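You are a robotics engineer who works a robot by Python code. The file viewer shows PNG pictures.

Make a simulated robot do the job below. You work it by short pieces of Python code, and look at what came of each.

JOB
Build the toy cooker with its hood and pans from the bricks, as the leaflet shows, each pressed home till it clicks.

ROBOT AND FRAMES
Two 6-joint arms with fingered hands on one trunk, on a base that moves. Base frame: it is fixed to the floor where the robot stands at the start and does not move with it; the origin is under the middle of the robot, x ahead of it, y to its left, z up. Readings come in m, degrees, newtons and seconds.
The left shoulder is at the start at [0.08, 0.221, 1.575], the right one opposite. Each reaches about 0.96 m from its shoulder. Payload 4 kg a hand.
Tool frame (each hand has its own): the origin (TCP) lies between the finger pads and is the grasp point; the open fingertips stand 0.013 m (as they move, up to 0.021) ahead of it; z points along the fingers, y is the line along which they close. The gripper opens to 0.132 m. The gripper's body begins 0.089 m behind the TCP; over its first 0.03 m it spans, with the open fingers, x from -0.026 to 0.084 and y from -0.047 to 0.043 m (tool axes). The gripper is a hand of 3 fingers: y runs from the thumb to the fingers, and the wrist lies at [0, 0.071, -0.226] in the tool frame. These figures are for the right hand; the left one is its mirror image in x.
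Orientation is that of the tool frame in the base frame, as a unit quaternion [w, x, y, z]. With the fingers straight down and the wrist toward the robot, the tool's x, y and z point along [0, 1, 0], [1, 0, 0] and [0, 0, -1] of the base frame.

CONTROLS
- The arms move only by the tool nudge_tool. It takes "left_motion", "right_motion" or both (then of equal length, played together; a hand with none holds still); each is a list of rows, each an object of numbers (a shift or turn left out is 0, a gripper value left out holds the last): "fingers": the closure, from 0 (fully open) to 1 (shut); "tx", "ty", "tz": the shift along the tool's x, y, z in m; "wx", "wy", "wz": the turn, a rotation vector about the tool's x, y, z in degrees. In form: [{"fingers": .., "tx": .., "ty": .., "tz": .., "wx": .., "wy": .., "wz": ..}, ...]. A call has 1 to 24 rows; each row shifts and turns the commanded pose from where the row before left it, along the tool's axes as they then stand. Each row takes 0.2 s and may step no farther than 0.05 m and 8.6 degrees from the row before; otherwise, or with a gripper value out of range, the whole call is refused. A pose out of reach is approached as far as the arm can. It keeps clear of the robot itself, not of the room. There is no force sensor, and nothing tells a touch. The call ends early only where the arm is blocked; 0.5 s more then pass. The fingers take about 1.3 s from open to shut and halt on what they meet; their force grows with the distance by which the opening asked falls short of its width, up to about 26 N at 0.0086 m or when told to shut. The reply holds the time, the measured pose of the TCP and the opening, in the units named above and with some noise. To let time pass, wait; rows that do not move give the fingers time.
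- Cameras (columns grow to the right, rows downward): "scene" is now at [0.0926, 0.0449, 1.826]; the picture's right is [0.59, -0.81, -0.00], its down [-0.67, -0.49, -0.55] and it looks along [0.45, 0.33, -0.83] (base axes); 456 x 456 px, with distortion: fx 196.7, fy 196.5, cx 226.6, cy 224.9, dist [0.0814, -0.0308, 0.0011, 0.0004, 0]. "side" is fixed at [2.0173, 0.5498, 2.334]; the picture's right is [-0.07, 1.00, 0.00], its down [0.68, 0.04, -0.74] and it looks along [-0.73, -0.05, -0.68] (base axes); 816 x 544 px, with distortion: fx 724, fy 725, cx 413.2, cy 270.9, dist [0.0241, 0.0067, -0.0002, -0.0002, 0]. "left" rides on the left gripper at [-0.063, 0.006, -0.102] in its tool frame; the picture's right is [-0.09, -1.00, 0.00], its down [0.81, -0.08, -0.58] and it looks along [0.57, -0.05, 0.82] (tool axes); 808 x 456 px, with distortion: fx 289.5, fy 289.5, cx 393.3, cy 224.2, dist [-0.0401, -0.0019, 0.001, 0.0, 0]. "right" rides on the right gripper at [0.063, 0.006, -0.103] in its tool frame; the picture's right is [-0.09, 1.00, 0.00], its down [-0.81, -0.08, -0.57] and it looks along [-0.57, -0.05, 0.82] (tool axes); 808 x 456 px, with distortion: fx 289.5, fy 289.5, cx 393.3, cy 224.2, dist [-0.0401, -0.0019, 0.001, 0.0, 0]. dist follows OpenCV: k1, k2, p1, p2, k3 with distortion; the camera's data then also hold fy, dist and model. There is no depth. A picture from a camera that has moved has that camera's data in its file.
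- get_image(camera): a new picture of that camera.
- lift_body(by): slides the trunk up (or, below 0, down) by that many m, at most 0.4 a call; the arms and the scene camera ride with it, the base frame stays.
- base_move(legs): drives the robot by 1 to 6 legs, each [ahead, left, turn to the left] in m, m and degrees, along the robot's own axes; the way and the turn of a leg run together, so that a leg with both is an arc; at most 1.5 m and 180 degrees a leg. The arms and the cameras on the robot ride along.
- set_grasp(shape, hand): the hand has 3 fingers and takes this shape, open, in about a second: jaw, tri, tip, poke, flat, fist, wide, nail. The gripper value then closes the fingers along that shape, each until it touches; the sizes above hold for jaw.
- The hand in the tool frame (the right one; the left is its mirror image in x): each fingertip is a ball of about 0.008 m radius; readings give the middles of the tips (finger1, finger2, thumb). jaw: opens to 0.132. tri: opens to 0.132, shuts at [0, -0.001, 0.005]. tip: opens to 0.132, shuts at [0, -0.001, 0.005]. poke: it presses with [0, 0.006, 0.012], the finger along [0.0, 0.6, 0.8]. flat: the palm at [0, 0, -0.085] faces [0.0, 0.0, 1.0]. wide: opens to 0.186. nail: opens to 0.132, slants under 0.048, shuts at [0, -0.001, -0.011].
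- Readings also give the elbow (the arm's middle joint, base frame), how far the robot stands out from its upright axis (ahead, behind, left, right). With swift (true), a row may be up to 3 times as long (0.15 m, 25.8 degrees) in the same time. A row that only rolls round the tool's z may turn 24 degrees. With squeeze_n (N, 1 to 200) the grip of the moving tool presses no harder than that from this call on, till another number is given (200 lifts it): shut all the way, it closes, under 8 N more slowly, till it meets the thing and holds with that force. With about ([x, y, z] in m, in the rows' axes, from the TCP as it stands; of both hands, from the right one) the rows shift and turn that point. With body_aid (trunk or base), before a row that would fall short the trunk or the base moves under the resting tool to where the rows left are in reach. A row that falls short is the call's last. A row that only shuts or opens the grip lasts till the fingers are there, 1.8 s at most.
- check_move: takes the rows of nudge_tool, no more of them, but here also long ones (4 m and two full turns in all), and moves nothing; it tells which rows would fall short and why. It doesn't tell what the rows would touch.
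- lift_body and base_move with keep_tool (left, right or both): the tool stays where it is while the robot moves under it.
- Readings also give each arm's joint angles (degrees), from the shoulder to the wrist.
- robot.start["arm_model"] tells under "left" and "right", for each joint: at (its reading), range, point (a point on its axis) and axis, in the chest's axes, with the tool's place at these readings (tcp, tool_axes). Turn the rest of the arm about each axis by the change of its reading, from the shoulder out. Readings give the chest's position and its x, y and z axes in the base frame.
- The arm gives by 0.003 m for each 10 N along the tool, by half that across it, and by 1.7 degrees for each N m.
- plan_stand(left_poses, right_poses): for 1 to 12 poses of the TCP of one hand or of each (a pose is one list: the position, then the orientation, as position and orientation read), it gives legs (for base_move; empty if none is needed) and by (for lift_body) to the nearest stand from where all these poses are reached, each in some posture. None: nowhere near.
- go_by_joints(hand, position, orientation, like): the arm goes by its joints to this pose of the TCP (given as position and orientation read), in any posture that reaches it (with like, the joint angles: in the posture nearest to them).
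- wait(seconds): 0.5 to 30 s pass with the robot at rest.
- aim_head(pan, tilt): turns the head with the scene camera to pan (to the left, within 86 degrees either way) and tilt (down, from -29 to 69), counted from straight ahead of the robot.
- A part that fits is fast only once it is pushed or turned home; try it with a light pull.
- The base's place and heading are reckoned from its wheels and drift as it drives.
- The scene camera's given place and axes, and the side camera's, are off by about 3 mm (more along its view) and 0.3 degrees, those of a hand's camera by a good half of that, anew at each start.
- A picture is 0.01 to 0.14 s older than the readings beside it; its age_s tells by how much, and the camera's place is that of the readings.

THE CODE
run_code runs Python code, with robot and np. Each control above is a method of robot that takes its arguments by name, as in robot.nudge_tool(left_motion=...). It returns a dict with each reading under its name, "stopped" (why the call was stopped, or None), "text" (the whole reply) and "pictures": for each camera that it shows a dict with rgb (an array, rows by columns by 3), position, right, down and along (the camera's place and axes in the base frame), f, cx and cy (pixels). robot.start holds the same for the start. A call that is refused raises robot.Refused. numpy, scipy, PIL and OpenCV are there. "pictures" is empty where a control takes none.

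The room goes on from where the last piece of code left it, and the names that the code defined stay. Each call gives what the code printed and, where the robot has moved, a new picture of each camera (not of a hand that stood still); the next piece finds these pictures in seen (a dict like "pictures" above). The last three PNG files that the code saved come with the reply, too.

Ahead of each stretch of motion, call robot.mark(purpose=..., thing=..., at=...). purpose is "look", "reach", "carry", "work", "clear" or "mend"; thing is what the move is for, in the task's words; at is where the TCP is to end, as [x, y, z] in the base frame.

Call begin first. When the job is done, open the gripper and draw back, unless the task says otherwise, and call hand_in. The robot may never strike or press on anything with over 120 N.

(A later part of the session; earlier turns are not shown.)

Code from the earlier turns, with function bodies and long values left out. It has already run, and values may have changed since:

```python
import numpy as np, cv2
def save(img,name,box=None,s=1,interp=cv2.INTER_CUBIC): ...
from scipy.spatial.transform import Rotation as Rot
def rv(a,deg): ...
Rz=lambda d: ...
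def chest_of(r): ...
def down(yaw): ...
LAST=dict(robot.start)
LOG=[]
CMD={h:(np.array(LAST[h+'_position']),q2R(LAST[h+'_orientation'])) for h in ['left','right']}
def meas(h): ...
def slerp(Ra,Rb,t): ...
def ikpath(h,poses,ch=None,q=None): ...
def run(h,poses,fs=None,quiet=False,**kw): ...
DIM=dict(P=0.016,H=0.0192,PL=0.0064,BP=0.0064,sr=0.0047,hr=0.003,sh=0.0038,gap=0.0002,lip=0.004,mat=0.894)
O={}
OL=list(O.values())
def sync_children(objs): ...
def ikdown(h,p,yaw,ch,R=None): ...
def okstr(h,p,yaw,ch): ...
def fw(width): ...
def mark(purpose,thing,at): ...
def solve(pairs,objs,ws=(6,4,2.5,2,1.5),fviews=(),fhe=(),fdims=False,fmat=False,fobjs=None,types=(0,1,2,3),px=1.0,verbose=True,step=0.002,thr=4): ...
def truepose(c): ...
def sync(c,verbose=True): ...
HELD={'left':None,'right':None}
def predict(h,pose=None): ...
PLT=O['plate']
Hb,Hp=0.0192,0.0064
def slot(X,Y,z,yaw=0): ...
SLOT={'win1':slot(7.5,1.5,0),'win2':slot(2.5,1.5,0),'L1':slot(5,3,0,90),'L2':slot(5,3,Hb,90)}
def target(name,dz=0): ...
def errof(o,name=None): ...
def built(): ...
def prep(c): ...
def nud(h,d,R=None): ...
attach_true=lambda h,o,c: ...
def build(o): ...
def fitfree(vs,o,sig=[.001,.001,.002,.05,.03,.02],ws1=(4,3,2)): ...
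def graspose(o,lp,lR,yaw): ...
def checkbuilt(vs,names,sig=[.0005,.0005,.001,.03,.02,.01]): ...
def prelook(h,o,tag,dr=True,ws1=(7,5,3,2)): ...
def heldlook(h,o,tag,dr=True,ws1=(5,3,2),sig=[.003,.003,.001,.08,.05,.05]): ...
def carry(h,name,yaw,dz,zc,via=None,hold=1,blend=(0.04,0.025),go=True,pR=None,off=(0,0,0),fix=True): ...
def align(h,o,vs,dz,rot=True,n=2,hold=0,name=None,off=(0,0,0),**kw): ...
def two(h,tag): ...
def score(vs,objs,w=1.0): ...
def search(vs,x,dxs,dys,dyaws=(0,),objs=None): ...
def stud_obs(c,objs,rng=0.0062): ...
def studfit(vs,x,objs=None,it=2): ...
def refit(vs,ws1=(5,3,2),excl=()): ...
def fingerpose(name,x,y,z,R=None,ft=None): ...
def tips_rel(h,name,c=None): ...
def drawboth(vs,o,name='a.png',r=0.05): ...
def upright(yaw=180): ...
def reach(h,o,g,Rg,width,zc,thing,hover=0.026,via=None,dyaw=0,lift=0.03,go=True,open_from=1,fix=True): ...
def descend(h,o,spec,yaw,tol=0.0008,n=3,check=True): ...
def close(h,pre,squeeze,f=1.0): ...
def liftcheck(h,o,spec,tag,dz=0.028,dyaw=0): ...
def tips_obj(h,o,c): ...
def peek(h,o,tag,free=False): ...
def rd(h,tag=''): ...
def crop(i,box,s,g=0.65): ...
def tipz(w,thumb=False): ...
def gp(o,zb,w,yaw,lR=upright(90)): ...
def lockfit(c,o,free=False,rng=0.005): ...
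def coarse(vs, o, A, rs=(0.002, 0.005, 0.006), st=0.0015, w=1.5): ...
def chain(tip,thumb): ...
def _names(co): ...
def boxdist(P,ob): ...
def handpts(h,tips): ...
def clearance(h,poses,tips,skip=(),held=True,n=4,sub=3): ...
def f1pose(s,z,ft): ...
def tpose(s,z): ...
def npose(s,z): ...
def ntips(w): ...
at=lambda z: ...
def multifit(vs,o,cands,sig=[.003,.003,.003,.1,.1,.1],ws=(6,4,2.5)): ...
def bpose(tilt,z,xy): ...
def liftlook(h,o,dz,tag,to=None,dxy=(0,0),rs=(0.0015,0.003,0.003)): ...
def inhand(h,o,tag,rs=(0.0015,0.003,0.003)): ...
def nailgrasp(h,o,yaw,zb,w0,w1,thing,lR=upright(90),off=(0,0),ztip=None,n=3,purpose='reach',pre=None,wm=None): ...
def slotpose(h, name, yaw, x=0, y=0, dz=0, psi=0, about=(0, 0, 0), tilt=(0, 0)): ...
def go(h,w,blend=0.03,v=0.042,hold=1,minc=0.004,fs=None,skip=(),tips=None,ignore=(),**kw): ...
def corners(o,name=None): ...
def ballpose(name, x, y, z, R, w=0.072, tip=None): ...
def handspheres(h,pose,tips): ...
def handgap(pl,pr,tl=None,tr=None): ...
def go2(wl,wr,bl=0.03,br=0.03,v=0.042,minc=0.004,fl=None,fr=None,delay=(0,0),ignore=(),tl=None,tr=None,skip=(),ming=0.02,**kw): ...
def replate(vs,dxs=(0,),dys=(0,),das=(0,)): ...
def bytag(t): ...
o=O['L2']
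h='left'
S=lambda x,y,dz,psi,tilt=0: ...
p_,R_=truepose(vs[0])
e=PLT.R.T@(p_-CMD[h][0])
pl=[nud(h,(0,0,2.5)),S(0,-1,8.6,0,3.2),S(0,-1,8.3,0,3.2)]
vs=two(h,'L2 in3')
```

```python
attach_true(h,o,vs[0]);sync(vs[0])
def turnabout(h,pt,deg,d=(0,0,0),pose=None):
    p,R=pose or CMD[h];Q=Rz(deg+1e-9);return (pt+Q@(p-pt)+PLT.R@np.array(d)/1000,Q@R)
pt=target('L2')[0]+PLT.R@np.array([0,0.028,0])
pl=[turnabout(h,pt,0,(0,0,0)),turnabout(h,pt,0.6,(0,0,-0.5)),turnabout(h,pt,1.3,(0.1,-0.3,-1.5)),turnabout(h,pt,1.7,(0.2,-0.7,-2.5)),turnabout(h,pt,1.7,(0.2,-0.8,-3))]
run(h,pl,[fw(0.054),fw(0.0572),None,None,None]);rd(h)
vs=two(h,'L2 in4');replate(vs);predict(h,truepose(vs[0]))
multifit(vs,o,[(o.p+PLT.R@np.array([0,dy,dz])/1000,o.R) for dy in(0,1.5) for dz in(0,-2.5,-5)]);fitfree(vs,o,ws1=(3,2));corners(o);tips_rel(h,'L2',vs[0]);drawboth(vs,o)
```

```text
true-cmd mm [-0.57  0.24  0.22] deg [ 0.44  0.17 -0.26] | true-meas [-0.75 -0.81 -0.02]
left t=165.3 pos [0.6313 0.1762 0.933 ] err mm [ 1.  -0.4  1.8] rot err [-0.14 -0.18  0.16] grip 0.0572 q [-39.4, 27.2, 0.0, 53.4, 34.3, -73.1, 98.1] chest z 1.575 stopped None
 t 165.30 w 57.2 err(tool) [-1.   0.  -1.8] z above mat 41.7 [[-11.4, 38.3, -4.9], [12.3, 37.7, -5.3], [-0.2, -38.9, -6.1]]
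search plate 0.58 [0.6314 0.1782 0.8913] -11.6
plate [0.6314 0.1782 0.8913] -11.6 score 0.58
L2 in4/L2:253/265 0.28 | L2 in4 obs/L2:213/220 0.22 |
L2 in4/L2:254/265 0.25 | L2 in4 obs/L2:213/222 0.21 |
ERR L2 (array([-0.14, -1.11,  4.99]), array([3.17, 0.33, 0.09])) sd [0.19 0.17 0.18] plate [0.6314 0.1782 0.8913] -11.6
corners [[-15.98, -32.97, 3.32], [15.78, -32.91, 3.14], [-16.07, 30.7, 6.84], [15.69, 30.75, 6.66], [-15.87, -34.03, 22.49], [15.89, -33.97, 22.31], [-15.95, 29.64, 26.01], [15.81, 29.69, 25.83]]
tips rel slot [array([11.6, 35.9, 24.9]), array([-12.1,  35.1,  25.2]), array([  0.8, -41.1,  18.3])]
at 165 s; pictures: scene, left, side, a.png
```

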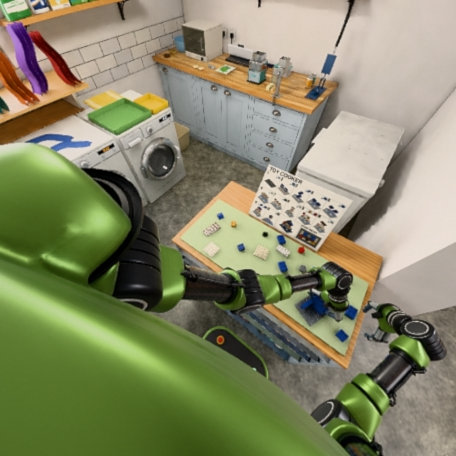

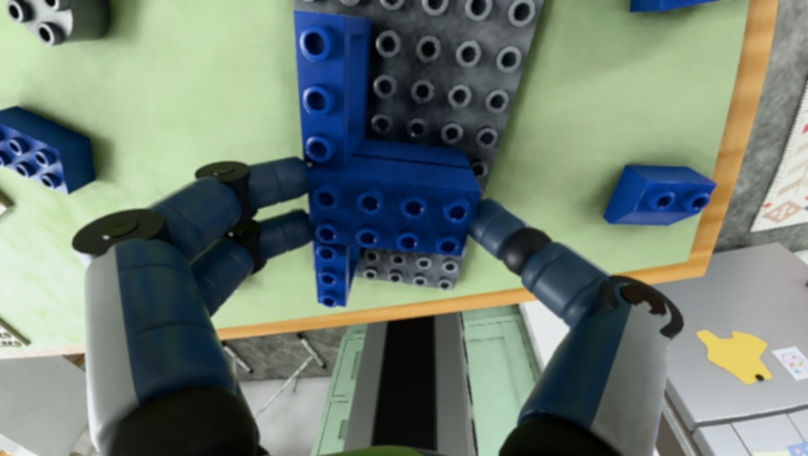

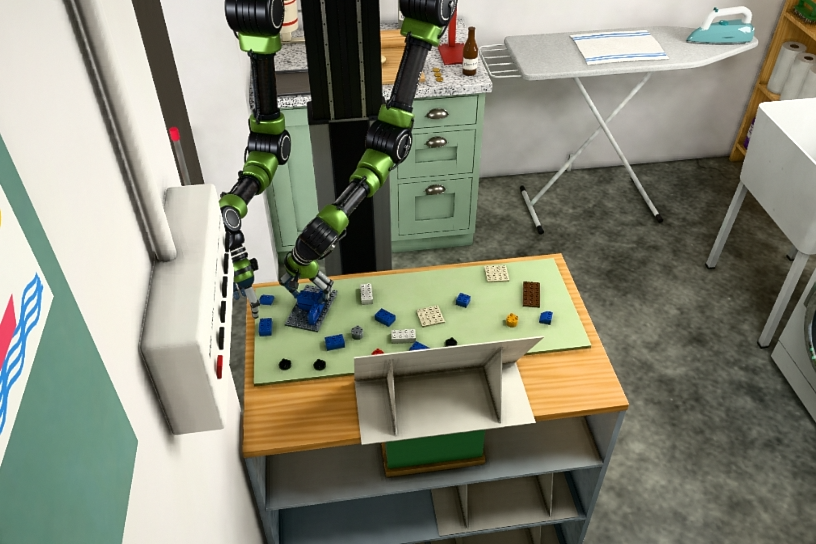

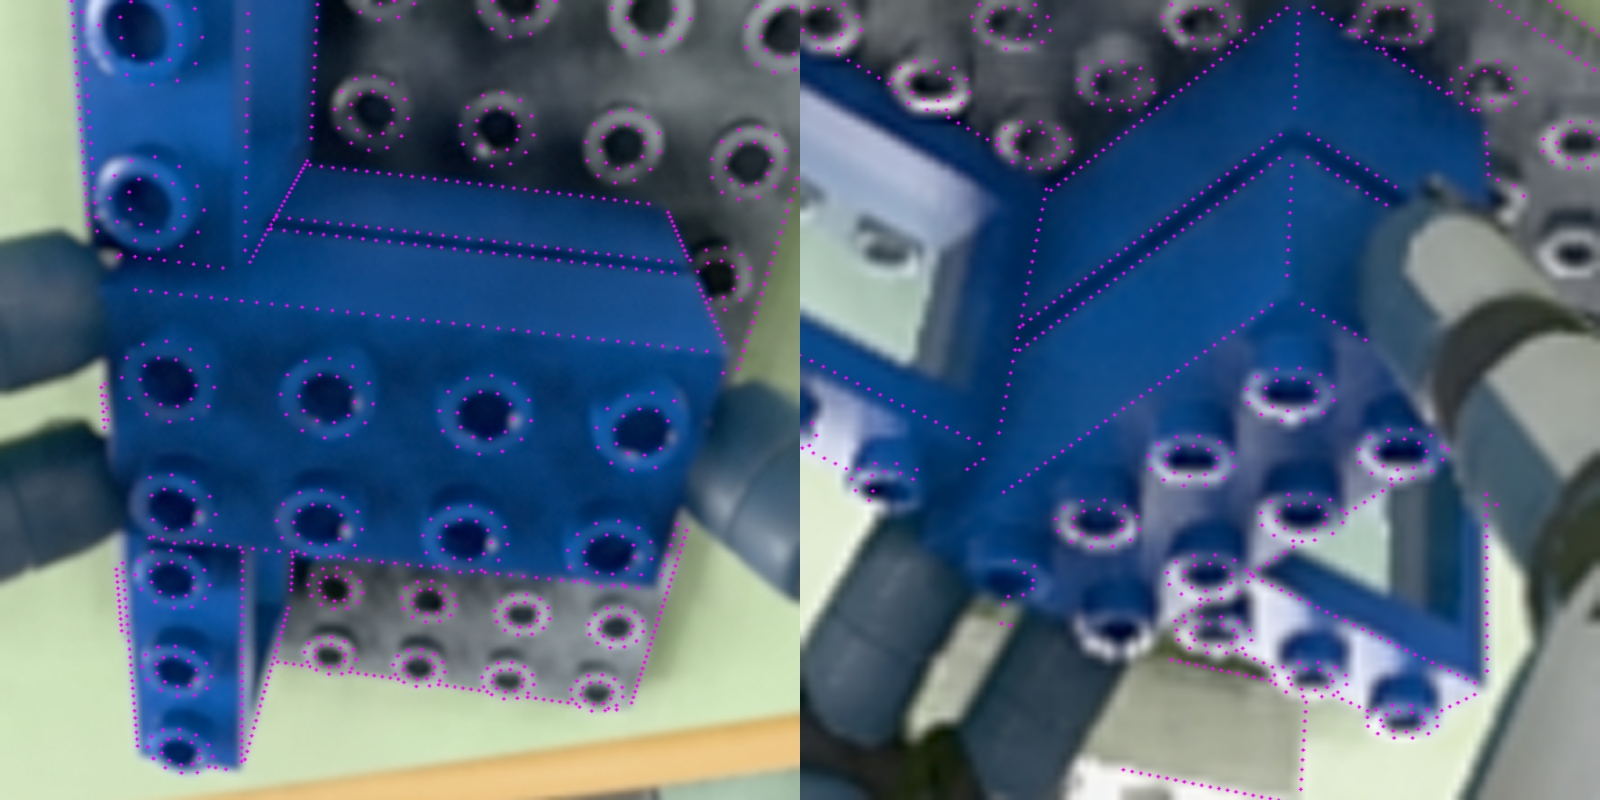

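```python
p_,R_=truepose(vs[0]);HELD[h]=None;o.state='built';o.parent=PLT;o.lp=PLT.R.T@(o.p-PLT.p);o.lR=PLT.R.T@o.R
e=PLT.R.T@(p_-CMD[h][0]);CMD[h]=(CMD[h][0]+PLT.R@np.array([e[0],e[1],0]),R_)
Rp=down(PLT.yaw+90)
B=lambda x,y,z:ballpose('L2',x,y,z,Rp)
pl=[nud(h,(0,0.5,5)),nud(h,(0,1,11)),nud(h,(0,1,19),slerp(R_,Rp,0.5)),B(0,40,45),B(0,22,46),B(0,6,43),B(0,3,38)]
fs=[fw(0.063),fw(0.068),fw(0.072)]+[None]*4
for q,w_ in zip(pl,[.063,.068,.072,.072,.072,.072,.072]): clearance(h,[q],ntips(w_),n=3)
print(handgap(pl+[B(0,3,15)],[CMD['right']],ntips(0.072)),ikpath(h,pl+[B(0,3,15)])[1].max())
```

```text
clear mm: L2 -1.2 T0.0.00@0.0 | win2 -1.1 f0.0.00@0.0 | win1 -1.0 f0.0.00@0.0
clear mm: L2 0.3 T0.0.00@0.0 | win2 2.7 f0.0.00@0.0 | win1 2.7 f0.0.00@0.0
clear mm: L2 2.0 T0.0.00@0.0 | win2 5.9 f0.0.00@0.0 | win1 6.0 f0.0.00@0.0
clear mm: L2 9.9 f0.0.00@0.0 | win2 15.2 f0.0.00@0.0 | win1 15.2 f0.0.00@0.0
clear mm: L2 8.0 f0.0.00@0.0 | win2 14.7 f0.0.00@0.0 | win1 14.7 f0.0.00@0.0
clear mm: L2 5.9 f0.0.00@0.0 | win2 14.2 f0.0.00@0.0 | win1 14.2 f0.0.00@0.0
clear mm: L2 1.1 f0.0.00@0.0 | win2 11.8 f0.0.00@0.0 | win1 11.8 f0.0.00@0.0
(np.float64(0.0326172466000884), 6) 5.826791612096217e-06
at 165 s; pictures: none, as the robot has not moved
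```

```python
mark('clear','blue 2x4 brick',pl[3][0]);run(h,pl[:4],fs[:4],quiet=True)
pl2=pl[4:]+[B(0,3,z) for z in (34,30,26.5,23,20)]
mark('work','blue 2x4 brick',pl2[-1][0]);run(h,pl2);rd(h)
def force(h):
    p,R=meas(h);return (p-CMD[h][0])[2]*1000/0.3
print('F ~%.0f N'%force(h))
for n in('L1','L2'): build(O[n])
vs=two(h,'L2 press');replate(vs);checkbuilt(vs,['L1','L2','win1','win2'],sig=[.0005,.0005,.002,.06,.03,.01]);tips_rel(h,'L2',vs[0]);drawboth(vs,o,r=0.06)
```

```text
left t=168.8 pos [0.6254 0.1386 0.9536] err mm [ 2.2  0.6 12. ] rot err [ 1.88 -0.77  0.35] grip 0.0714 q [-41.7, 28.4, 0.0, 54.1, 37.5, -72.5, 100.0] chest z 1.5755 stopped None
 t 168.80 w 71.4 err(tool) [ -2.1   1.4 -12. ] z above mat 62.3 [[-11.8, 46.6, 4.3], [12.0, 47.1, 3.5], [-0.5, -44.9, 4.5]]
F ~40 N
search plate 0.58 [0.6314 0.1781 0.8913] -11.6
plate [0.6314 0.178  0.8913] -11.61 score 0.58
check L1 (array([-0.09,  0.08,  0.01]), array([-0.35, -0.14,  0.  ])) sd z 2.00
check L2 (array([-0.12,  0.17,  0.31]), array([ 0.45, -0.16,  0.39])) sd z 0.30
check win1 (array([-0.01,  0.02,  0.16]), array([-0.14, -0.27,  0.  ])) sd z 0.30
check win2 (array([-0.01,  0.14,  0.79]), array([ 0.85,  0.09, -0.2 ])) sd z 0.27
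tips rel slot [array([13.2,  6.6, 34.1]), array([-10.6,   6.9,  34.7]), array([  2.6, -84.9,  30.4])]
at 169 s; pictures: scene, left, side, a.png
```

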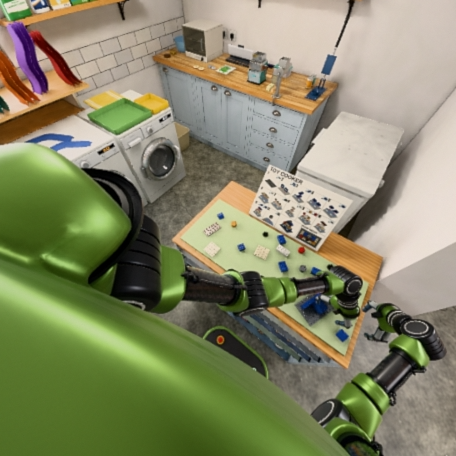

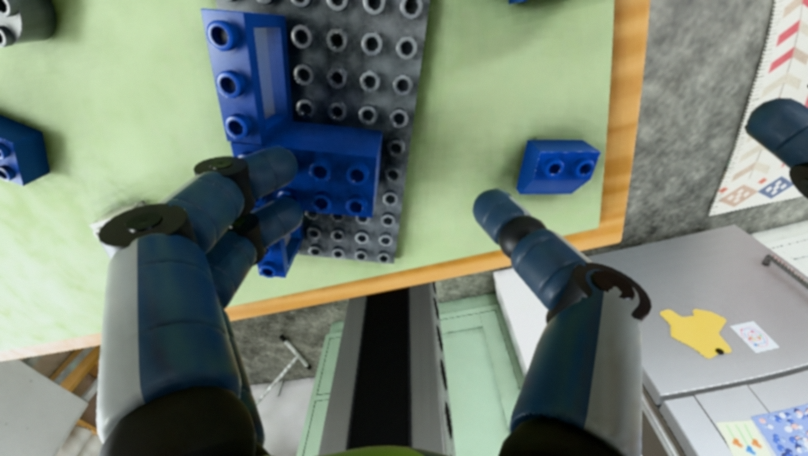

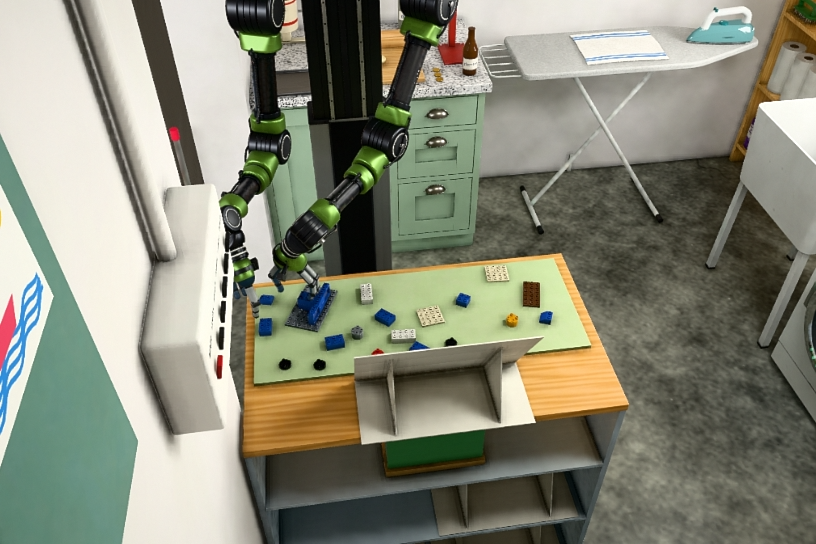

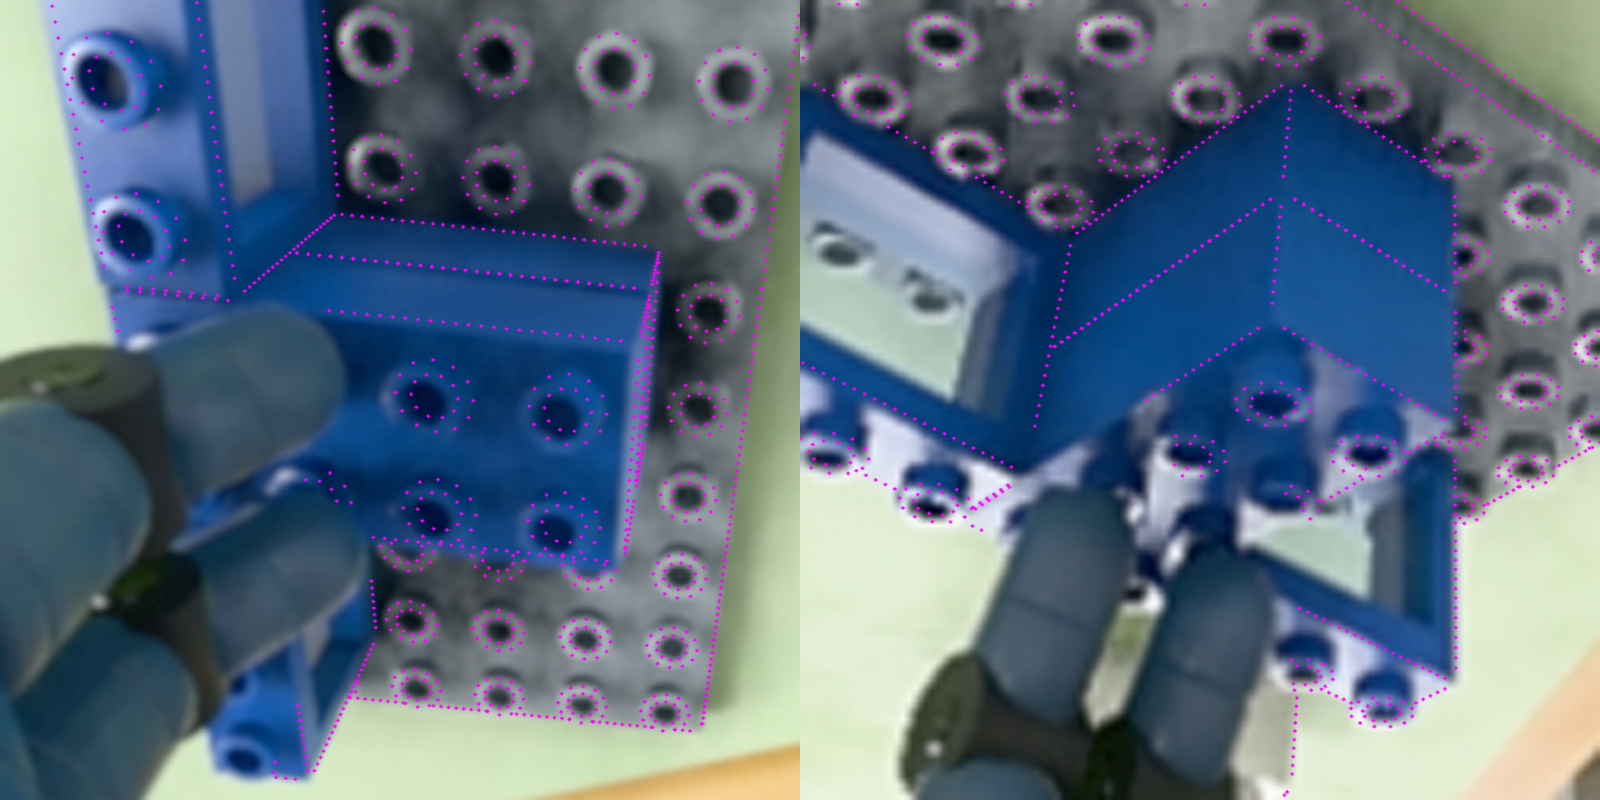

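```python
for n,(X,Y,z) in dict(b1=(2.5,4,0),b2=(7.5,4,0),b3=(2.5,4,Hb),b4=(7.5,4,Hb)).items(): SLOT[n]=slot(X,Y,z,0)
print(O['b1'].nx,O['b1'].ny,O['b1'].yaw, [ (n,(PLT.R.T@(O[n].p-PLT.p)*1000).round(0)[:2],round(O[n].yaw-PLT.yaw)) for n in O if O[n].state=='mat'])
for w_ in(0.018,0.034,0.05,0.072):
    for i in(0,2):
        pts,rs=chain(ntips(w_)[i],i==2);print(w_,i,(np.array(pts)*1000).round(1).tolist(),np.array(rs)*1000)
hh='right';b=O['b1']
def test(y,dz,tilt,w_,back=0,up=0):
    zb=0.0125;lp=np.array([0,0,zb+tipz(0.018)]);HELD[hh]=(b,lp,upright(180))
    p,R=slotpose(hh,'b1',PLT.yaw+270,0,y,dz,0,(0,-16,0),(tilt,0));p=p+PLT.R@np.array([0,-back,up])/1000
    P,Rr,N=handpts(hh,ntips(w_));W=P@R.T+p;HELD[hh]=None
    return [round(float((boxdist(W,O[n])-Rr).min()*1000),1) for n in('win2','L2')],round(float(((W[:,2]-Rr).min()-DIM['mat']-Hp)*1000),1)
for y in(0,-8,-13):
    for tilt in(0,10,15,20,25,30):
        print(y,tilt,test(y,5,tilt,0.018),test(y,5,tilt,0.034))
```

```text
3 2 9.039636838363787 [('plate', array([0., 0.]), 0), ('slopeR', array([   5., -132.]), 187), ('b1', array([106., -90.]), 21), ('pan1', array([209.,   8.]), 86), ('pan2', array([187.,  94.]), 79), ('pan3', array([ 27., 403.]), 48), ('b2', array([109., 107.]), 120), ('grey', array([ 62., 154.]), 55), ('red', array([126., 232.]), 64), ('wh1', array([-85., 132.]), 21), ('b3', array([-12., 209.]), 70), ('wh2', array([ 41., 276.]), 108), ('b4', array([ 79., 332.]), 71), ('cream1', array([-55., 325.]), 31), ('cream2', array([-271.,  470.]), 19), ('b22', array([-132.,  400.]), -10), ('yel', array([-91., 545.]), 64), ('brown', array([-213.,  580.]), 8), ('slopeL', array([-127.,  631.]), -90)]
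0.018 0 [[-12.0, 17.0, -11.4], [-12.0, 37.8, -22.3], [-12.0, 55.8, -47.5], [-12.0, 31.0, -88.0]] [ 8.2 10.5 12.5 12. ]
0.018 2 [[0.0, -18.0, -11.4], [0.0, -35.3, -27.3], [0.0, -62.6, -47.5], [0.0, -35.0, -88.0]] [ 9.2 11.5 13.5 13. ]
0.034 0 [[-12.0, 25.0, -11.5], [-12.0, 45.9, -22.2], [-12.0, 59.6, -50.1], [-12.0, 31.0, -88.0]] [ 8.2 10.5 12.5 12. ]
0.034 2 [[0.0, -26.0, -11.5], [0.0, -43.3, -27.5], [0.0, -67.5, -51.3], [0.0, -35.0, -88.0]] [ 9.2 11.5 13.5 13. ]
0.05 0 [[-12.0, 33.0, -8.7], [-12.0, 52.8, -21.4], [-12.0, 61.1, -51.3], [-12.0, 31.0, -88.0]] [ 8.2 10.5 12.5 12. ]
0.05 2 [[0.0, -34.0, -10.1], [0.0, -50.5, -26.8], [0.0, -70.6, -54.3], [0.0, -35.0, -88.0]] [ 9.2 11.5 13.5 13. ]
0.072 0 [[-12.0, 44.0, 4.7], [-12.0, 50.7, -17.8], [-12.0, 51.9, -46.2], [-12.0, 31.0, -88.0]] [ 8.2 10.5 12.5 12. ]
0.072 2 [[0.0, -45.0, 4.0], [0.0, -48.8, -19.2], [0.0, -57.1, -46.3], [0.0, -35.0, -88.0]] [ 9.2 11.5 13.5 13. ]
0 0 ([-16.1, 4.0], 8.3) ([-18.5, 6.9], 8.5)
0 10 ([-9.1, 4.4], 8.9) ([-13.4, 8.5], 7.6)
0 15 ([-4.9, 4.7], 8.6) ([-10.2, 9.3], 6.6)
0 20 ([0.1, 5.2], 8.2) ([-5.1, 10.1], 5.5)
0 25 ([4.9, 5.7], 6.2) ([0.2, 11.0], 2.8)
0 30 ([9.3, 6.3], 3.8) ([5.4, 11.9], -0.2)
-8 0 ([-14.1, 6.9], 8.3) ([-15.1, 11.7], 8.5)
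-8 10 ([-4.9, 8.3], 8.9) ([-8.8, 12.5], 7.6)
-8 15 ([1.0, 9.1], 8.6) ([-3.4, 12.5], 6.6)
-8 20 ([6.8, 9.9], 8.2) ([2.0, 12.9], 5.5)
-8 25 ([12.2, 10.7], 6.2) ([6.9, 13.8], 2.8)
-8 30 ([16.9, 11.5], 3.8) ([12.0, 14.8], -0.2)
-13 0 ([-11.6, 10.3], 8.3) ([-15.1, 11.7], 8.5)
-13 10 ([-1.0, 12.0], 8.9) ([-3.9, 12.5], 7.6)
-13 15 ([4.7, 12.5], 8.6) ([0.8, 12.5], 6.6)
-13 20 ([10.5, 12.5], 8.2) ([6.3, 12.9], 5.5)
-13 25 ([16.4, 12.9], 6.2) ([11.5, 13.8], 2.8)
-13 30 ([21.8, 13.5], 3.8) ([16.5, 14.8], -0.2)
at 169 s; pictures: none, as the robot has not moved
```

```python
ch=chest_of(LAST)
def pose_for(hh,name,yaw,y,dz,tilt,w=0.018,zb=0.0125,x=0):
    sv=HELD[hh];HELD[hh]=(O[name],np.array([0,0,zb+tipz(w)]),upright(180));r=slotpose(hh,name,yaw,x,y,dz,0,(0,-16,0),(tilt,0));HELD[hh]=sv;return r
def ikR(hh,p,R,ch=None):
    yaw=np.degrees(np.arctan2(R[1,1],R[0,1]));q,e=ikdown(hh,p,yaw,ch or chest_of(LAST),R);return '%4d[%3d,%4d,%4d]%s'%(yaw%360,q[3],q[5],q[6],' ' if e<5e-4 else 'X')
for hh in('right','left'):
    for n,t in(('b1',26),('b2',26),('b3',0),('b4',0),('b3',10),('b4',10)):
        print(hh,'place',n,t,ikR(hh,*pose_for(hh,n,PLT.yaw+270,0,4,t)))
    for n in('b1','b2','b3','b4'):
        print(hh,'pick',n,[okstr(hh,O[n].p+[0,0,dz],O[n].yaw+s,ch) for s in(90,270) for dz in(0.001,0.04)])
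def test5(name,y,dz,tilt,w_,yaw=270):
    p,R=pose_for('right',name,PLT.yaw+yaw,y,dz,tilt);P,Rr,N=handpts('right',ntips(w_));W=P@R.T+p
    return [round(float((boxdist(W,O[n])-Rr).min()*1000),1) for n in('win2','L2')]
for t in(0,5,10): print(t,test5('b3',0,3.5,t,0.018),test5('b3',0,3.5,t,0.034),'fingers at window',test5('b3',0,3.5,t,0.018,90),test5('b3',0,3.5,t,0.034,90))
```

```text
right place b1 26  258[ 70, -79,  78] 
right place b2 26  258[ 84, -78,  80] 
right place b3 0  258[ 81, -75, 102] 
right place b4 0  258[ 94, -73, 106] 
right place b3 10  258[ 81, -76,  94] 
right place b4 10  258[ 94, -74,  97] 
right pick b1 ['  99[ 61, -82, -79] ', '  99[ 70, -88, -84] ', ' 279[ 57, -88,  71] ', ' 279[ 67, -94,  76] ']
right pick b2 [' 198[ 55, -36,-170] ', ' 198[ 65, -44,-171] ', '  18[ 29,-106,   4]X', '  18[  2, -96,   3]X']
right pick b3 [' 148[ 42, -68, -85] ', ' 148[ 55, -75, -91] ', ' 328[ 24, -84,  54]X', ' 328[ 36, -91,  59] ']
right pick b4 [' 149[ 22, -61, -88]X', ' 149[ 22, -63, -88]X', ' 329[ 22, -85,  58]X', ' 329[ 22, -88,  59]X']
left place b1 26  258[ 22,-105, -49]X
left place b2 26  258[ 27,-108, -48]X
left place b3 0  258[ 22, -87, -55]X
left place b4 0  258[ 38, -94, -56] 
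left place b3 10  258[ 22, -94, -53]X
left place b4 10  258[  6, -89, -44]X
left pick b1 ['  99[ 22, -43, 112]X', '  99[ 22, -46, 111]X', ' 279[ 22, -97, -37]X', ' 279[ 22,-100, -38]X']
left pick b2 [' 198[ 25, -39,-115]X', ' 198[ 22, -41,-113] ', '  18[ 22, -99,  30]X', '  18[ 22,-102,  31]X']
left pick b3 [' 148[ 66, -44, 142] ', ' 148[ 75, -51, 146] ', ' 328[  2, -90, -15]X', ' 328[ 28,-106, -19] ']
left pick b4 [' 149[ 10, -30, 107]X', ' 149[ 39, -44, 126] ', ' 329[ 22,-101, -26]X', ' 329[ 22,-103, -27]X']
0 [-6.8, 3.8] [-8.5, 6.8] fingers at window [-9.8, 1.5] [-10.1, 1.5]
5 [-2.3, 4.0] [-5.8, 7.5] fingers at window [-5.4, 2.5] [-5.7, 2.8]
10 [2.2, 4.2] [-2.3, 8.1] fingers at window [-0.9, 3.8] [-2.2, 3.8]
at 169 s; pictures: none, as the robot has not moved
```

```python
print({k:v for k,v in LAST.items() if k in('base','base position','base heading','chest position','stands out','stands_out')}, [k for k in LAST.keys()])
def chs(fwd,left,dz,turn=0):
    c,A=chest_of(LAST);hd=np.degrees(np.arctan2(A[1,0],A[0,0]));bp=np.array([0.130,0.242,0]);Q=Rz(turn+1e-9)
    return (bp+Q@(c-bp)+Rz(hd)@np.array([fwd,left,0])+[0,0,dz],Q@A)
for left in(0,0.05,0.10,0.15,0.2):
  for dz in(0,-0.06):
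    c_=chs(0,left,dz);hh='right'
    print('left',left,'dz',dz,'| place',[ikR(hh,*pose_for(hh,n,PLT.yaw+270,0,4,t),c_) for n,t in(('b1',26),('b2',26),('b4',15))])
    print('      pick',[okstr(hh,O[n].p+[0,0,0.001],y,c_) for n,y in(('b1',279),('b2',198.6),('b2',18.6),('b3',328),('b4',329),('b4',149))])
```

```text
{'stands out': [0.58, 0.29, 0.322, 0.418], 'chest position': [0.1281, 0.2386, 1.5755]} ['stopped', 'text', 'clock', 'left_position', 'left_orientation', 'left_grip_width', 'left_shape', 'left_fingertips', 'left_joint angles', 'left_elbow', 'right_position', 'right_orientation', 'right_grip_width', 'right_shape', 'right_fingertips', 'right_joint angles', 'right_elbow', 'trunk travel left (down, up)', 'robot x, y, heading', 'stands out', 'chest position', 'chest axes', 'head pan, tilt', 'pictures', 'arm_model', 'taken', "right joints allow a turn about the tool's z of", "left joints allow a turn about the tool's z of"]
left 0 dz 0 | place [' 258[ 70, -79,  78] ', ' 258[ 84, -78,  80] ', ' 258[ 92, -75,  92] ']
      pick [' 279[ 57, -88,  71] ', ' 198[ 55, -36,-170] ', '  18[ 29,-106,   4]X', ' 328[ 23, -83,  54]X', ' 329[ 22, -85,  58]X', ' 149[ 22, -61, -87]X']
left 0 dz -0.06 | place [' 258[ 84, -83,  88] ', ' 258[ 96, -82,  89] ', ' 258[104, -81, 100] ']
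      pick [' 279[ 72, -97,  78] ', ' 198[ 70, -47,-172] ', '  18[  2, -98,   3]X', ' 328[ 44, -96,  63] ', ' 329[ 22, -89,  60]X', ' 149[ 22, -65, -88]X']
left 0.05 dz 0 | place [' 258[ 66, -85,  75] ', ' 258[ 81, -86,  76] ', ' 258[ 91, -82,  87] ']
      pick [' 279[ 52, -90,  65] ', ' 198[ 58, -36,-172]X', '  18[ 31,-105,   0]X', ' 328[ 25, -86,  51] ', ' 329[ 22, -87,  55]X', ' 149[ 22, -59, -89]X']
left 0.05 dz -0.06 | place [' 258[ 80, -89,  85] ', ' 258[ 94, -90,  86] ', ' 258[102, -88,  96] ']
      pick [' 279[ 67, -99,  73] ', ' 198[ 72, -48,-172]X', '  18[  2, -98,   0]X', ' 328[ 51,-101,  61] ', ' 329[ 22, -91,  57]X', ' 149[ 22, -62, -90]X']
left 0.1 dz 0 | place [' 258[ 61, -89,  71] ', ' 258[ 77, -92,  73] ', ' 258[ 88, -89,  83] ']
      pick [' 279[ 44, -90,  60] ', ' 198[ 59, -37, 170] ', '  18[ 22,-103,  -4]X', ' 328[ 34, -92,  49] ', ' 329[ 22, -89,  51]X', ' 149[ 22, -56, -91]X']
left 0.1 dz -0.06 | place [' 258[ 76, -94,  82] ', ' 258[ 90, -97,  83] ', ' 258[ 99, -95,  91] ']
      pick [' 279[ 62,-101,  67] ', ' 198[ 73, -48, 172]X', '  18[  2, -97,  -3]X', ' 328[ 55,-105,  57] ', ' 329[ 22, -92,  53]X', ' 149[ 22, -60, -92]X']
left 0.15 dz 0 | place [' 258[ 53, -93,  67] ', ' 258[ 72, -97,  70] ', ' 258[ 84, -94,  79] ']
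      pick [' 279[ 31, -88,  53] ', ' 198[ 58, -38, 161] ', '  18[ 31,-104,  -8]X', ' 328[ 39, -96,  46] ', ' 329[ 22, -91,  48]X', ' 149[ 22, -53, -92]X']
left 0.15 dz -0.06 | place [' 258[ 69, -98,  78] ', ' 258[ 85,-102,  80] ', ' 258[ 95,-100,  87] ']
      pick [' 279[ 54,-101,  62] ', ' 198[ 72, -49, 164] ', '  18[  2, -97,  -7]X', ' 328[ 58,-108,  53] ', ' 329[ 22, -94,  50]X', ' 149[ 12, -53, -89]X']
left 0.2 dz 0 | place [' 258[ 42, -95,  61] ', ' 258[ 65,-101,  66] ', ' 258[ 78, -98,  74] ']
      pick [' 279[ 27, -89,  49]X', ' 198[ 56, -39, 151] ', '  18[ 30,-105, -13]X', ' 328[ 40, -99,  42] ', ' 329[ 22, -92,  44]X', ' 149[ 22, -50, -95]X']
left 0.2 dz -0.06 | place [' 258[ 61,-102,  74] ', ' 258[ 79,-107,  76] ', ' 258[ 90,-105,  83] ']
      pick [' 279[ 42,-100,  56] ', ' 198[ 70, -50, 156] ', '  18[  2, -97, -11]X', ' 328[ 59,-112,  48] ', ' 329[ 22, -96,  46]X', ' 149[ 33, -58,-101] ']
at 169 s; pictures: none, as the robot has not moved
```

```python
for t in(15,18,21): print(t,test5('b3',0,3.5,t,0.018),test5('b3',0,3.5,t,0.034),'fingers at window',test5('b3',0,3.5,t,0.018,90),test5('b3',0,3.5,t,0.034,90))
print(LAST['trunk travel left (down, up)'],LAST['robot x, y, heading'])
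for left,turn in((-0.1,0),(-0.05,0),(0,0),(-0.05,-10),(0,-10),(0.05,-10),(0.05,-20)):
  for dz in(-0.04,-0.08):
    c_=chs(0,left,dz,turn)
    print('left',left,'turn',turn,'dz',dz,'| L place258',[ikR('left',*pose_for('left',n,PLT.yaw+270,0,4,15),c_) for n in('b3','b4')],'78',[ikR('left',*pose_for('left',n,PLT.yaw+90,0,4,19),c_) for n in('b4',)],'R78',[ikR('right',*pose_for('right',n,PLT.yaw+90,0,4,19),c_) for n in('b3','b4')])
    print('      pick',[hh[0]+okstr(hh,O[n].p+[0,0,0.001],y,c_) for hh,n,y in(('right','b1',279),('right','b2',198.6),('right','b3',328),('left','b2',198.6),('left','b3',148),('left','b4',149))])
```

```text
15 [6.7, 4.5] [1.9, 8.7] fingers at window [3.6, 3.8] [1.8, 4.1]
18 [9.1, 4.7] [3.8, 9.1] fingers at window [6.4, 4.0] [4.3, 4.7]
21 [11.2, 5.0] [5.8, 9.4] fingers at window [9.1, 4.3] [6.8, 5.5]
[-0.828, 0.012] [0.1301, 0.2425, 11.8]
left -0.1 turn 0 dz -0.04 | L place258 [' 258[ 34, -98, -61] ', ' 258[ 63,-109, -67] '] 78 ['  78[ 81, -88, 105] '] R78 ['  78[ 84,-107, -53] ', '  78[ 95,-111, -46] ']
      pick ['r 279[ 72, -87,  86] ', 'r 198[ 56, -43,-155] ', 'r 328[ 22, -81,  63]X', 'l 198[ 52, -47,-133] ', 'l 148[ 80, -57, 132] ', 'l 149[ 40, -51, 115] ']
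left -0.1 turn 0 dz -0.08 | L place258 [' 258[ 48,-105, -69] ', ' 258[ 71,-113, -73] '] 78 ['  78[ 88, -94, 108] '] R78 ['  78[ 90,-113, -56] ', '  78[101,-115, -48]X']
      pick ['r 279[ 80, -93,  90] ', 'r 198[ 66, -50,-158] ', 'r 328[ 22, -84,  65] ', 'l 198[ 62, -54,-138] ', 'l 148[ 87, -64, 135] ', 'l 149[ 53, -58, 121] ']
left -0.05 turn 0 dz -0.04 | L place258 [' 258[ 26, -99, -57]X', ' 258[ 50,-108, -61] '] 78 ['  78[ 74, -84, 109] '] R78 ['  78[ 86,-106, -60] ', '  78[ 98,-109, -54] ']
      pick ['r 279[ 70, -91,  81] ', 'r 198[ 62, -43,-163] ', 'r 328[ 14, -80,  57] ', 'l 198[ 42, -46,-125] ', 'l 148[ 78, -54, 139] ', 'l 149[ 41, -48, 120] ']
left -0.05 turn 0 dz -0.08 | L place258 [' 258[ 24,-100, -58] ', ' 258[ 60,-113, -68] '] 78 ['  78[ 81, -91, 111] '] R78 ['  78[ 92,-112, -62] ', '  78[104,-115, -56]X']
      pick ['r 279[ 78, -96,  85] ', 'r 198[ 70, -51,-165] ', 'r 328[ 40, -93,  67] ', 'l 198[ 54, -54,-131] ', 'l 148[ 86, -61, 142] ', 'l 149[ 53, -56, 127] ']
left 0 turn 0 dz -0.04 | L place258 [' 258[ 22,-100, -54]X', ' 258[ 26,-102, -51] '] 78 ['  78[ 64, -80, 111] '] R78 ['  78[ 87,-104, -66] ', '  78[100,-107, -61] ']
      pick ['r 279[ 67, -94,  76] ', 'r 198[ 65, -44,-171] ', 'r 328[ 36, -91,  60] ', 'l 198[ 23, -41,-113] ', 'l 148[ 75, -51, 145] ', 'l 149[ 39, -45, 125] ']
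left 0 turn 0 dz -0.08 | L place258 [' 258[ 26,-103, -58]X', ' 258[ 43,-111, -60] '] 78 ['  78[ 72, -87, 114] '] R78 ['  78[ 93,-110, -69] ', '  78[106,-113, -64] ']
      pick ['r 279[ 76,-100,  80] ', 'r 198[ 74, -51,-172]X', 'r 328[ 50, -99,  66] ', 'l 198[ 43, -52,-124] ', 'l 148[ 83, -58, 148] ', 'l 149[ 52, -53, 132] ']
left -0.05 turn -10 dz -0.04 | L place258 [' 258[ 32,-101, -57] ', ' 258[ 61,-112, -63] '] 78 ['  78[ 82, -86, 111] '] R78 ['  78[ 77,-104, -59] ', '  78[ 90,-108, -54] ']
      pick ['r 279[ 60, -87,  80] ', 'r 198[ 48, -38,-162] ', 'r 328[ 22, -84,  60]X', 'l 198[ 57, -51,-129] ', 'l 148[ 86, -56, 138] ', 'l 149[ 56, -54, 123] ']
left -0.05 turn -10 dz -0.08 | L place258 [' 258[ 47,-108, -65] ', ' 258[ 69,-115, -69]X'] 78 ['  78[ 89, -92, 113] '] R78 ['  78[ 84,-110, -61] ', '  78[ 97,-115, -56]X']
      pick ['r 279[ 69, -93,  85] ', 'r 198[ 58, -46,-164] ', 'r 328[ 22, -87,  61]X', 'l 198[ 66, -58,-133] ', 'l 148[ 93, -62, 141] ', 'l 149[ 65, -60, 127] ']
left 0 turn -10 dz -0.04 | L place258 [' 258[ 29,-102, -54]X', ' 258[ 46,-110, -56] '] 78 ['  78[ 74, -82, 114] '] R78 ['  78[ 78,-102, -65] ', '  78[ 92,-107, -61] ']
      pick ['r 279[ 57, -90,  75] ', 'r 198[ 53, -39,-170] ', 'r 328[ 22, -86,  56]X', 'l 198[ 47, -51,-121] ', 'l 148[ 83, -53, 146] ', 'l 149[ 55, -51, 128] ']
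left 0 turn -10 dz -0.08 | L place258 [' 258[ 12, -99, -51]X', ' 258[ 57,-115, -63]X'] 78 ['  78[ 81, -89, 116] '] R78 ['  78[ 85,-108, -67] ', '  78[ 99,-113, -63] ']
      pick ['r 279[ 66, -96,  80] ', 'r 198[ 63, -47,-171] ', 'r 328[ 25, -90,  59] ', 'l 198[ 58, -58,-127] ', 'l 148[ 91, -59, 148] ', 'l 149[ 64, -57, 133] ']
left 0.05 turn -10 dz -0.04 | L place258 [' 258[ 22,-103, -51]X', ' 258[  7, -98, -42]X'] 78 ['  78[ 64, -78, 117] '] R78 ['  78[ 79,-100, -71] ', '  78[ 93,-104, -68] ']
      pick ['r 279[ 52, -92,  70] ', 'r 198[ 56, -40,-172]X', 'r 328[  8, -82,  48]X', 'l 198[ 31, -47,-112] ', 'l 148[ 80, -50, 153] ', 'l 149[ 53, -47, 134] ']
left 0.05 turn -10 dz -0.08 | L place258 [' 258[ 27,-107, -55]X', ' 258[ 37,-112, -55] '] 78 ['  78[ 71, -85, 119] '] R78 ['  78[ 85,-106, -73] ', '  78[100,-111, -70] ']
      pick ['r 279[ 62, -98,  75] ', 'r 198[ 65, -48,-172]X', 'r 328[ 38, -98,  58] ', 'l 198[ 46, -56,-120] ', 'l 148[ 87, -57, 155] ', 'l 149[ 62, -54, 138] ']
left 0.05 turn -20 dz -0.04 | L place258 [' 258[ 30,-105, -52]X', ' 258[ 41,-112, -52] '] 78 ['  78[ 74, -81, 119] '] R78 ['  78[ 68, -97, -69] ', '  78[ 85,-103, -67] ']
      pick ['r 279[ 34, -85,  67] ', 'r 198[ 38, -33,-172]X', 'r 328[ 22, -90,  52]X', 'l 198[ 51, -54,-118] ', 'l 148[ 87, -52, 152] ', 'l 149[ 64, -52, 134] ']
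left 0.05 turn -20 dz -0.08 | L place258 [' 258[  4, -98, -45]X', ' 258[ 53,-115, -58]X'] 78 ['  78[ 80, -87, 121] '] R78 ['  78[ 76,-104, -72] ', '  78[ 92,-109, -69] ']
      pick ['r 279[ 48, -93,  73] ', 'r 198[ 51, -43,-172]X', 'r 328[ 22, -92,  54]X', 'l 198[ 61, -61,-123] ', 'l 148[ 94, -58, 154] ', 'l 149[ 72, -58, 138] ']
at 169 s; pictures: none, as the robot has not moved
```

```python
pl=[B(0,3,z) for z in (28,38,50,58)]
mark('clear','blue 2x4 brick',pl[-1][0]);run(h,pl);rd(h)
vs=two(h,'L2 after');replate(vs);checkbuilt(vs,['L1','L2','win1','win2'],sig=[.0003,.0003,.002,.06,.03,.005]);sync(vs[0]);drawboth(vs,O['win2'],r=0.06)
```

```text
left t=170.3 pos [0.6236 0.139  0.9796] err mm [0.4 1.1 0. ] rot err [-0.01 -0.11 -0.11] grip 0.0717 q [-40.9, 26.1, 0.0, 62.2, 38.9, -77.5, 102.2] chest z 1.5764 stopped None
 t 170.30 w 71.7 err(tool) [-0.2  1.2 -0. ] z above mat 88.3 [[-12.1, 43.9, 4.1], [12.0, 42.6, 5.0], [-0.5, -44.9, 4.5]]
search plate 0.44 [0.631  0.1787 0.8913] -11.2
plate [0.6301 0.1739 0.8913] -10.92 score 0.63
check L1 (array([ 0.02, -0.03, -0.01]), array([0.27, 0.34, 0.  ])) sd z 2.00
check L2 (array([-0.05, -0.08,  0.15]), array([-0.12,  0.2 , -0.01])) sd z 0.14
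check win1 (array([-0.02,  0.02, -0.  ]), array([-0.31, -0.27, -0.02])) sd z 0.26
check win2 (array([0.02, 0.11, 1.02]), array([ 1.5 ,  0.11, -0.02])) sd z 0.25
true-cmd mm [-0.1   1.29  0.09] deg [-0.    0.03 -0.04] | true-meas [-0.53  0.17  0.06]
at 170 s; pictures: scene, left, side, a.png
```

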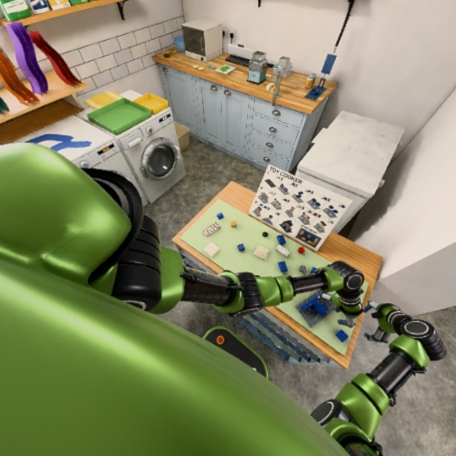

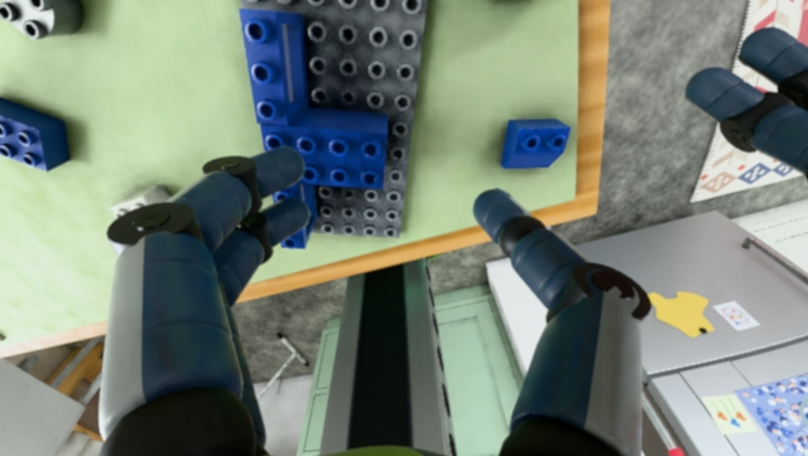

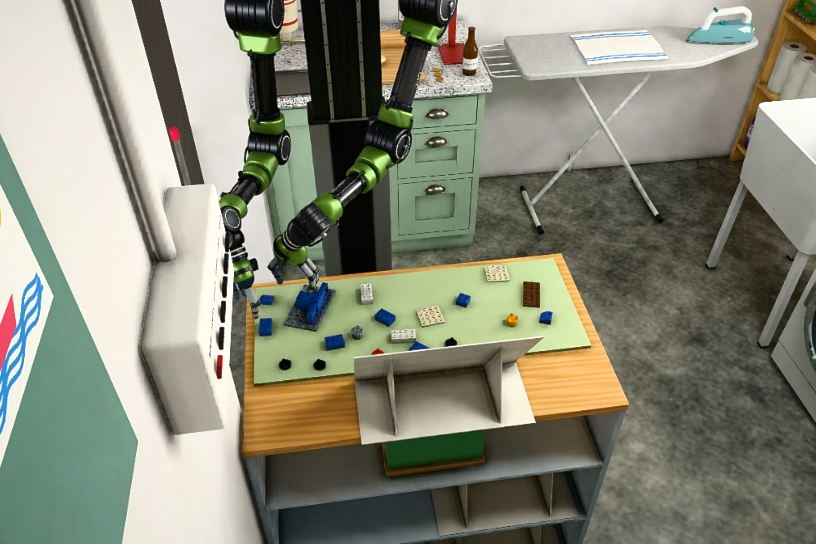

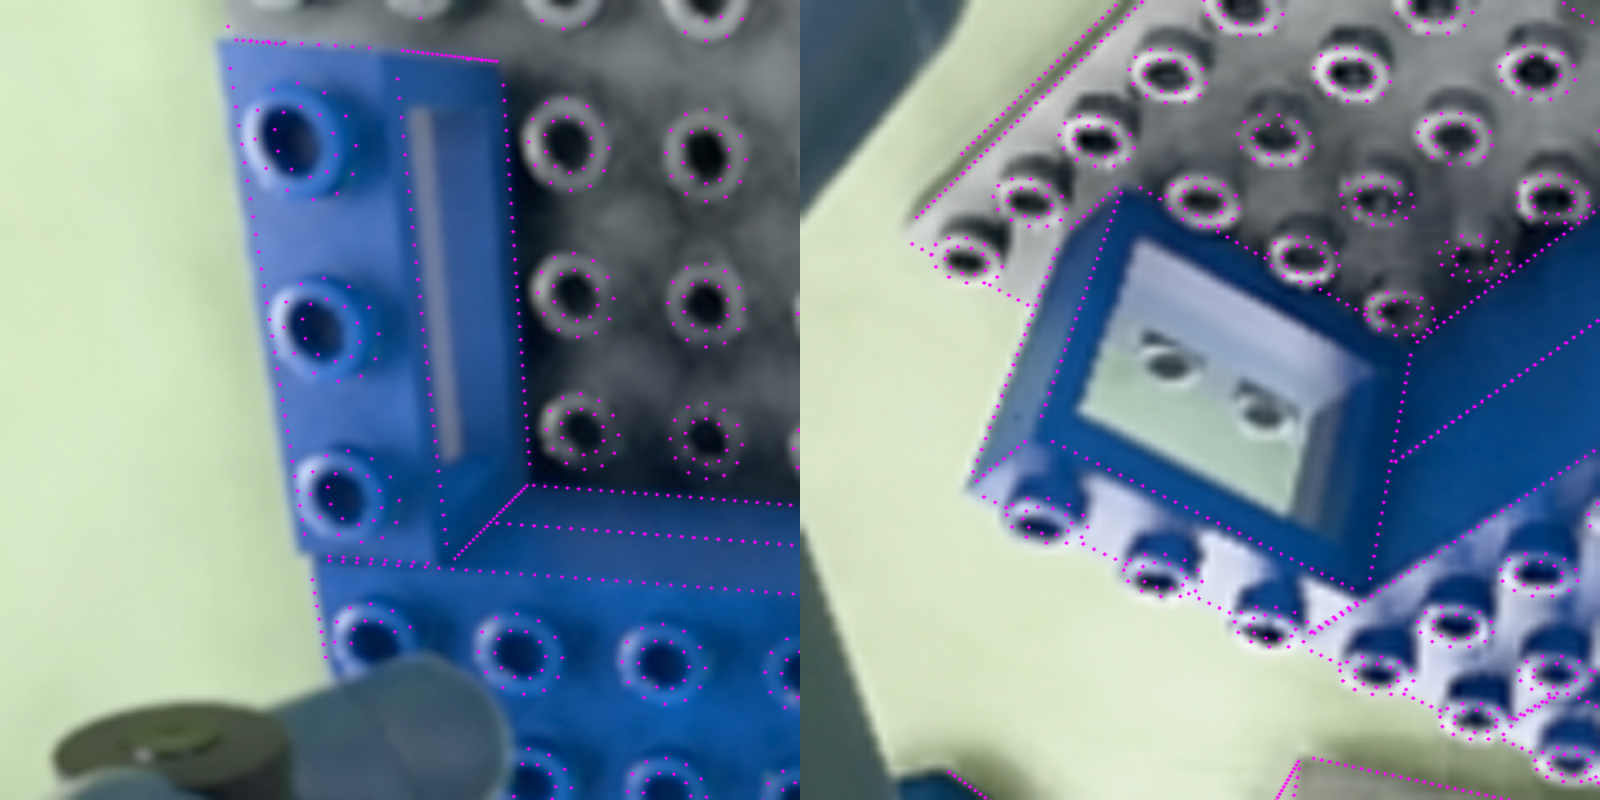

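```python
def fitbuilt(vs,n,cands=((0,0,0,0,0),),sig=[.0005,.0005,.002,.06,.06,.01],keep=False):
    x=O[n];p_,R_=target(n);x.parent=None;best=None
    for dy,dz,rx,ry,dx in cands:
        x.p=p_+PLT.R@np.array([dx,dy,dz])/1000;x.R=PLT.R@rv([1,0,0],rx+1e-9)@rv([0,1,0],ry+1e-9)@PLT.R.T@R_
        s=solve([(v,[x]) for v in vs],OL,ws=(2.5,2,1.5,1.2),fobjs={x:(p_,R_,sig,PLT.R)},verbose=False);sc=score(vs,[x],0.7)
        print('  cand',(dy,dz,rx,ry,dx),errof(x),'score %.2f'%sc)
        if best is None or sc>best[0]: best=(sc,x.p.copy(),x.R.copy())
    x.p,x.R=best[1:];print('best',n,errof(x));x.parent=PLT
    if keep: x.lp=PLT.R.T@(x.p-PLT.p);x.lR=PLT.R.T@x.R
    else: sync_children(OL)
fitbuilt(vs,'win2',[(0,0,0,0,0),(0,0.3,-2,0,0),(0,1,-2,0,0),(0,0,-1,0,0)],keep=True);drawboth(vs,O['win2'],r=0.045)
fitbuilt(vs,'win1',[(0,0,0,0,0),(0,0.3,-2,0,0),(0,0.3,2,0,0)])
```

```text
cand (0, 0, 0, 0, 0) (array([0.04, 0.18, 0.96]), array([ 1.58,  0.08, -0.05])) score 0.42
  cand (0, 0.3, -2, 0, 0) (array([ 0.07, -0.02,  0.47]), array([-1.77, -0.1 , -0.18])) score 0.60
  cand (0, 1, -2, 0, 0) (array([ 0.07, -0.03,  0.48]), array([-1.77, -0.09, -0.17])) score 0.60
  cand (0, 0, -1, 0, 0) (array([ 0.07, -0.03,  0.47]), array([-1.78, -0.09, -0.18])) score 0.60
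best win2 (array([ 0.07, -0.03,  0.47]), array([-1.78, -0.09, -0.18]))
  cand (0, 0, 0, 0, 0) (array([-0.03,  0.06, -0.02]), array([-0.29, -0.33, -0.07])) score 0.84
  cand (0, 0.3, -2, 0, 0) (array([-0.03,  0.06, -0.03]), array([-0.3 , -0.35, -0.05])) score 0.84
  cand (0, 0.3, 2, 0, 0) (array([-0.04,  0.05, -0.02]), array([-0.3 , -0.31, -0.06])) score 0.84
best win1 (array([-0.03,  0.06, -0.03]), array([-0.3 , -0.35, -0.05]))
at 170 s; pictures: a.png
```

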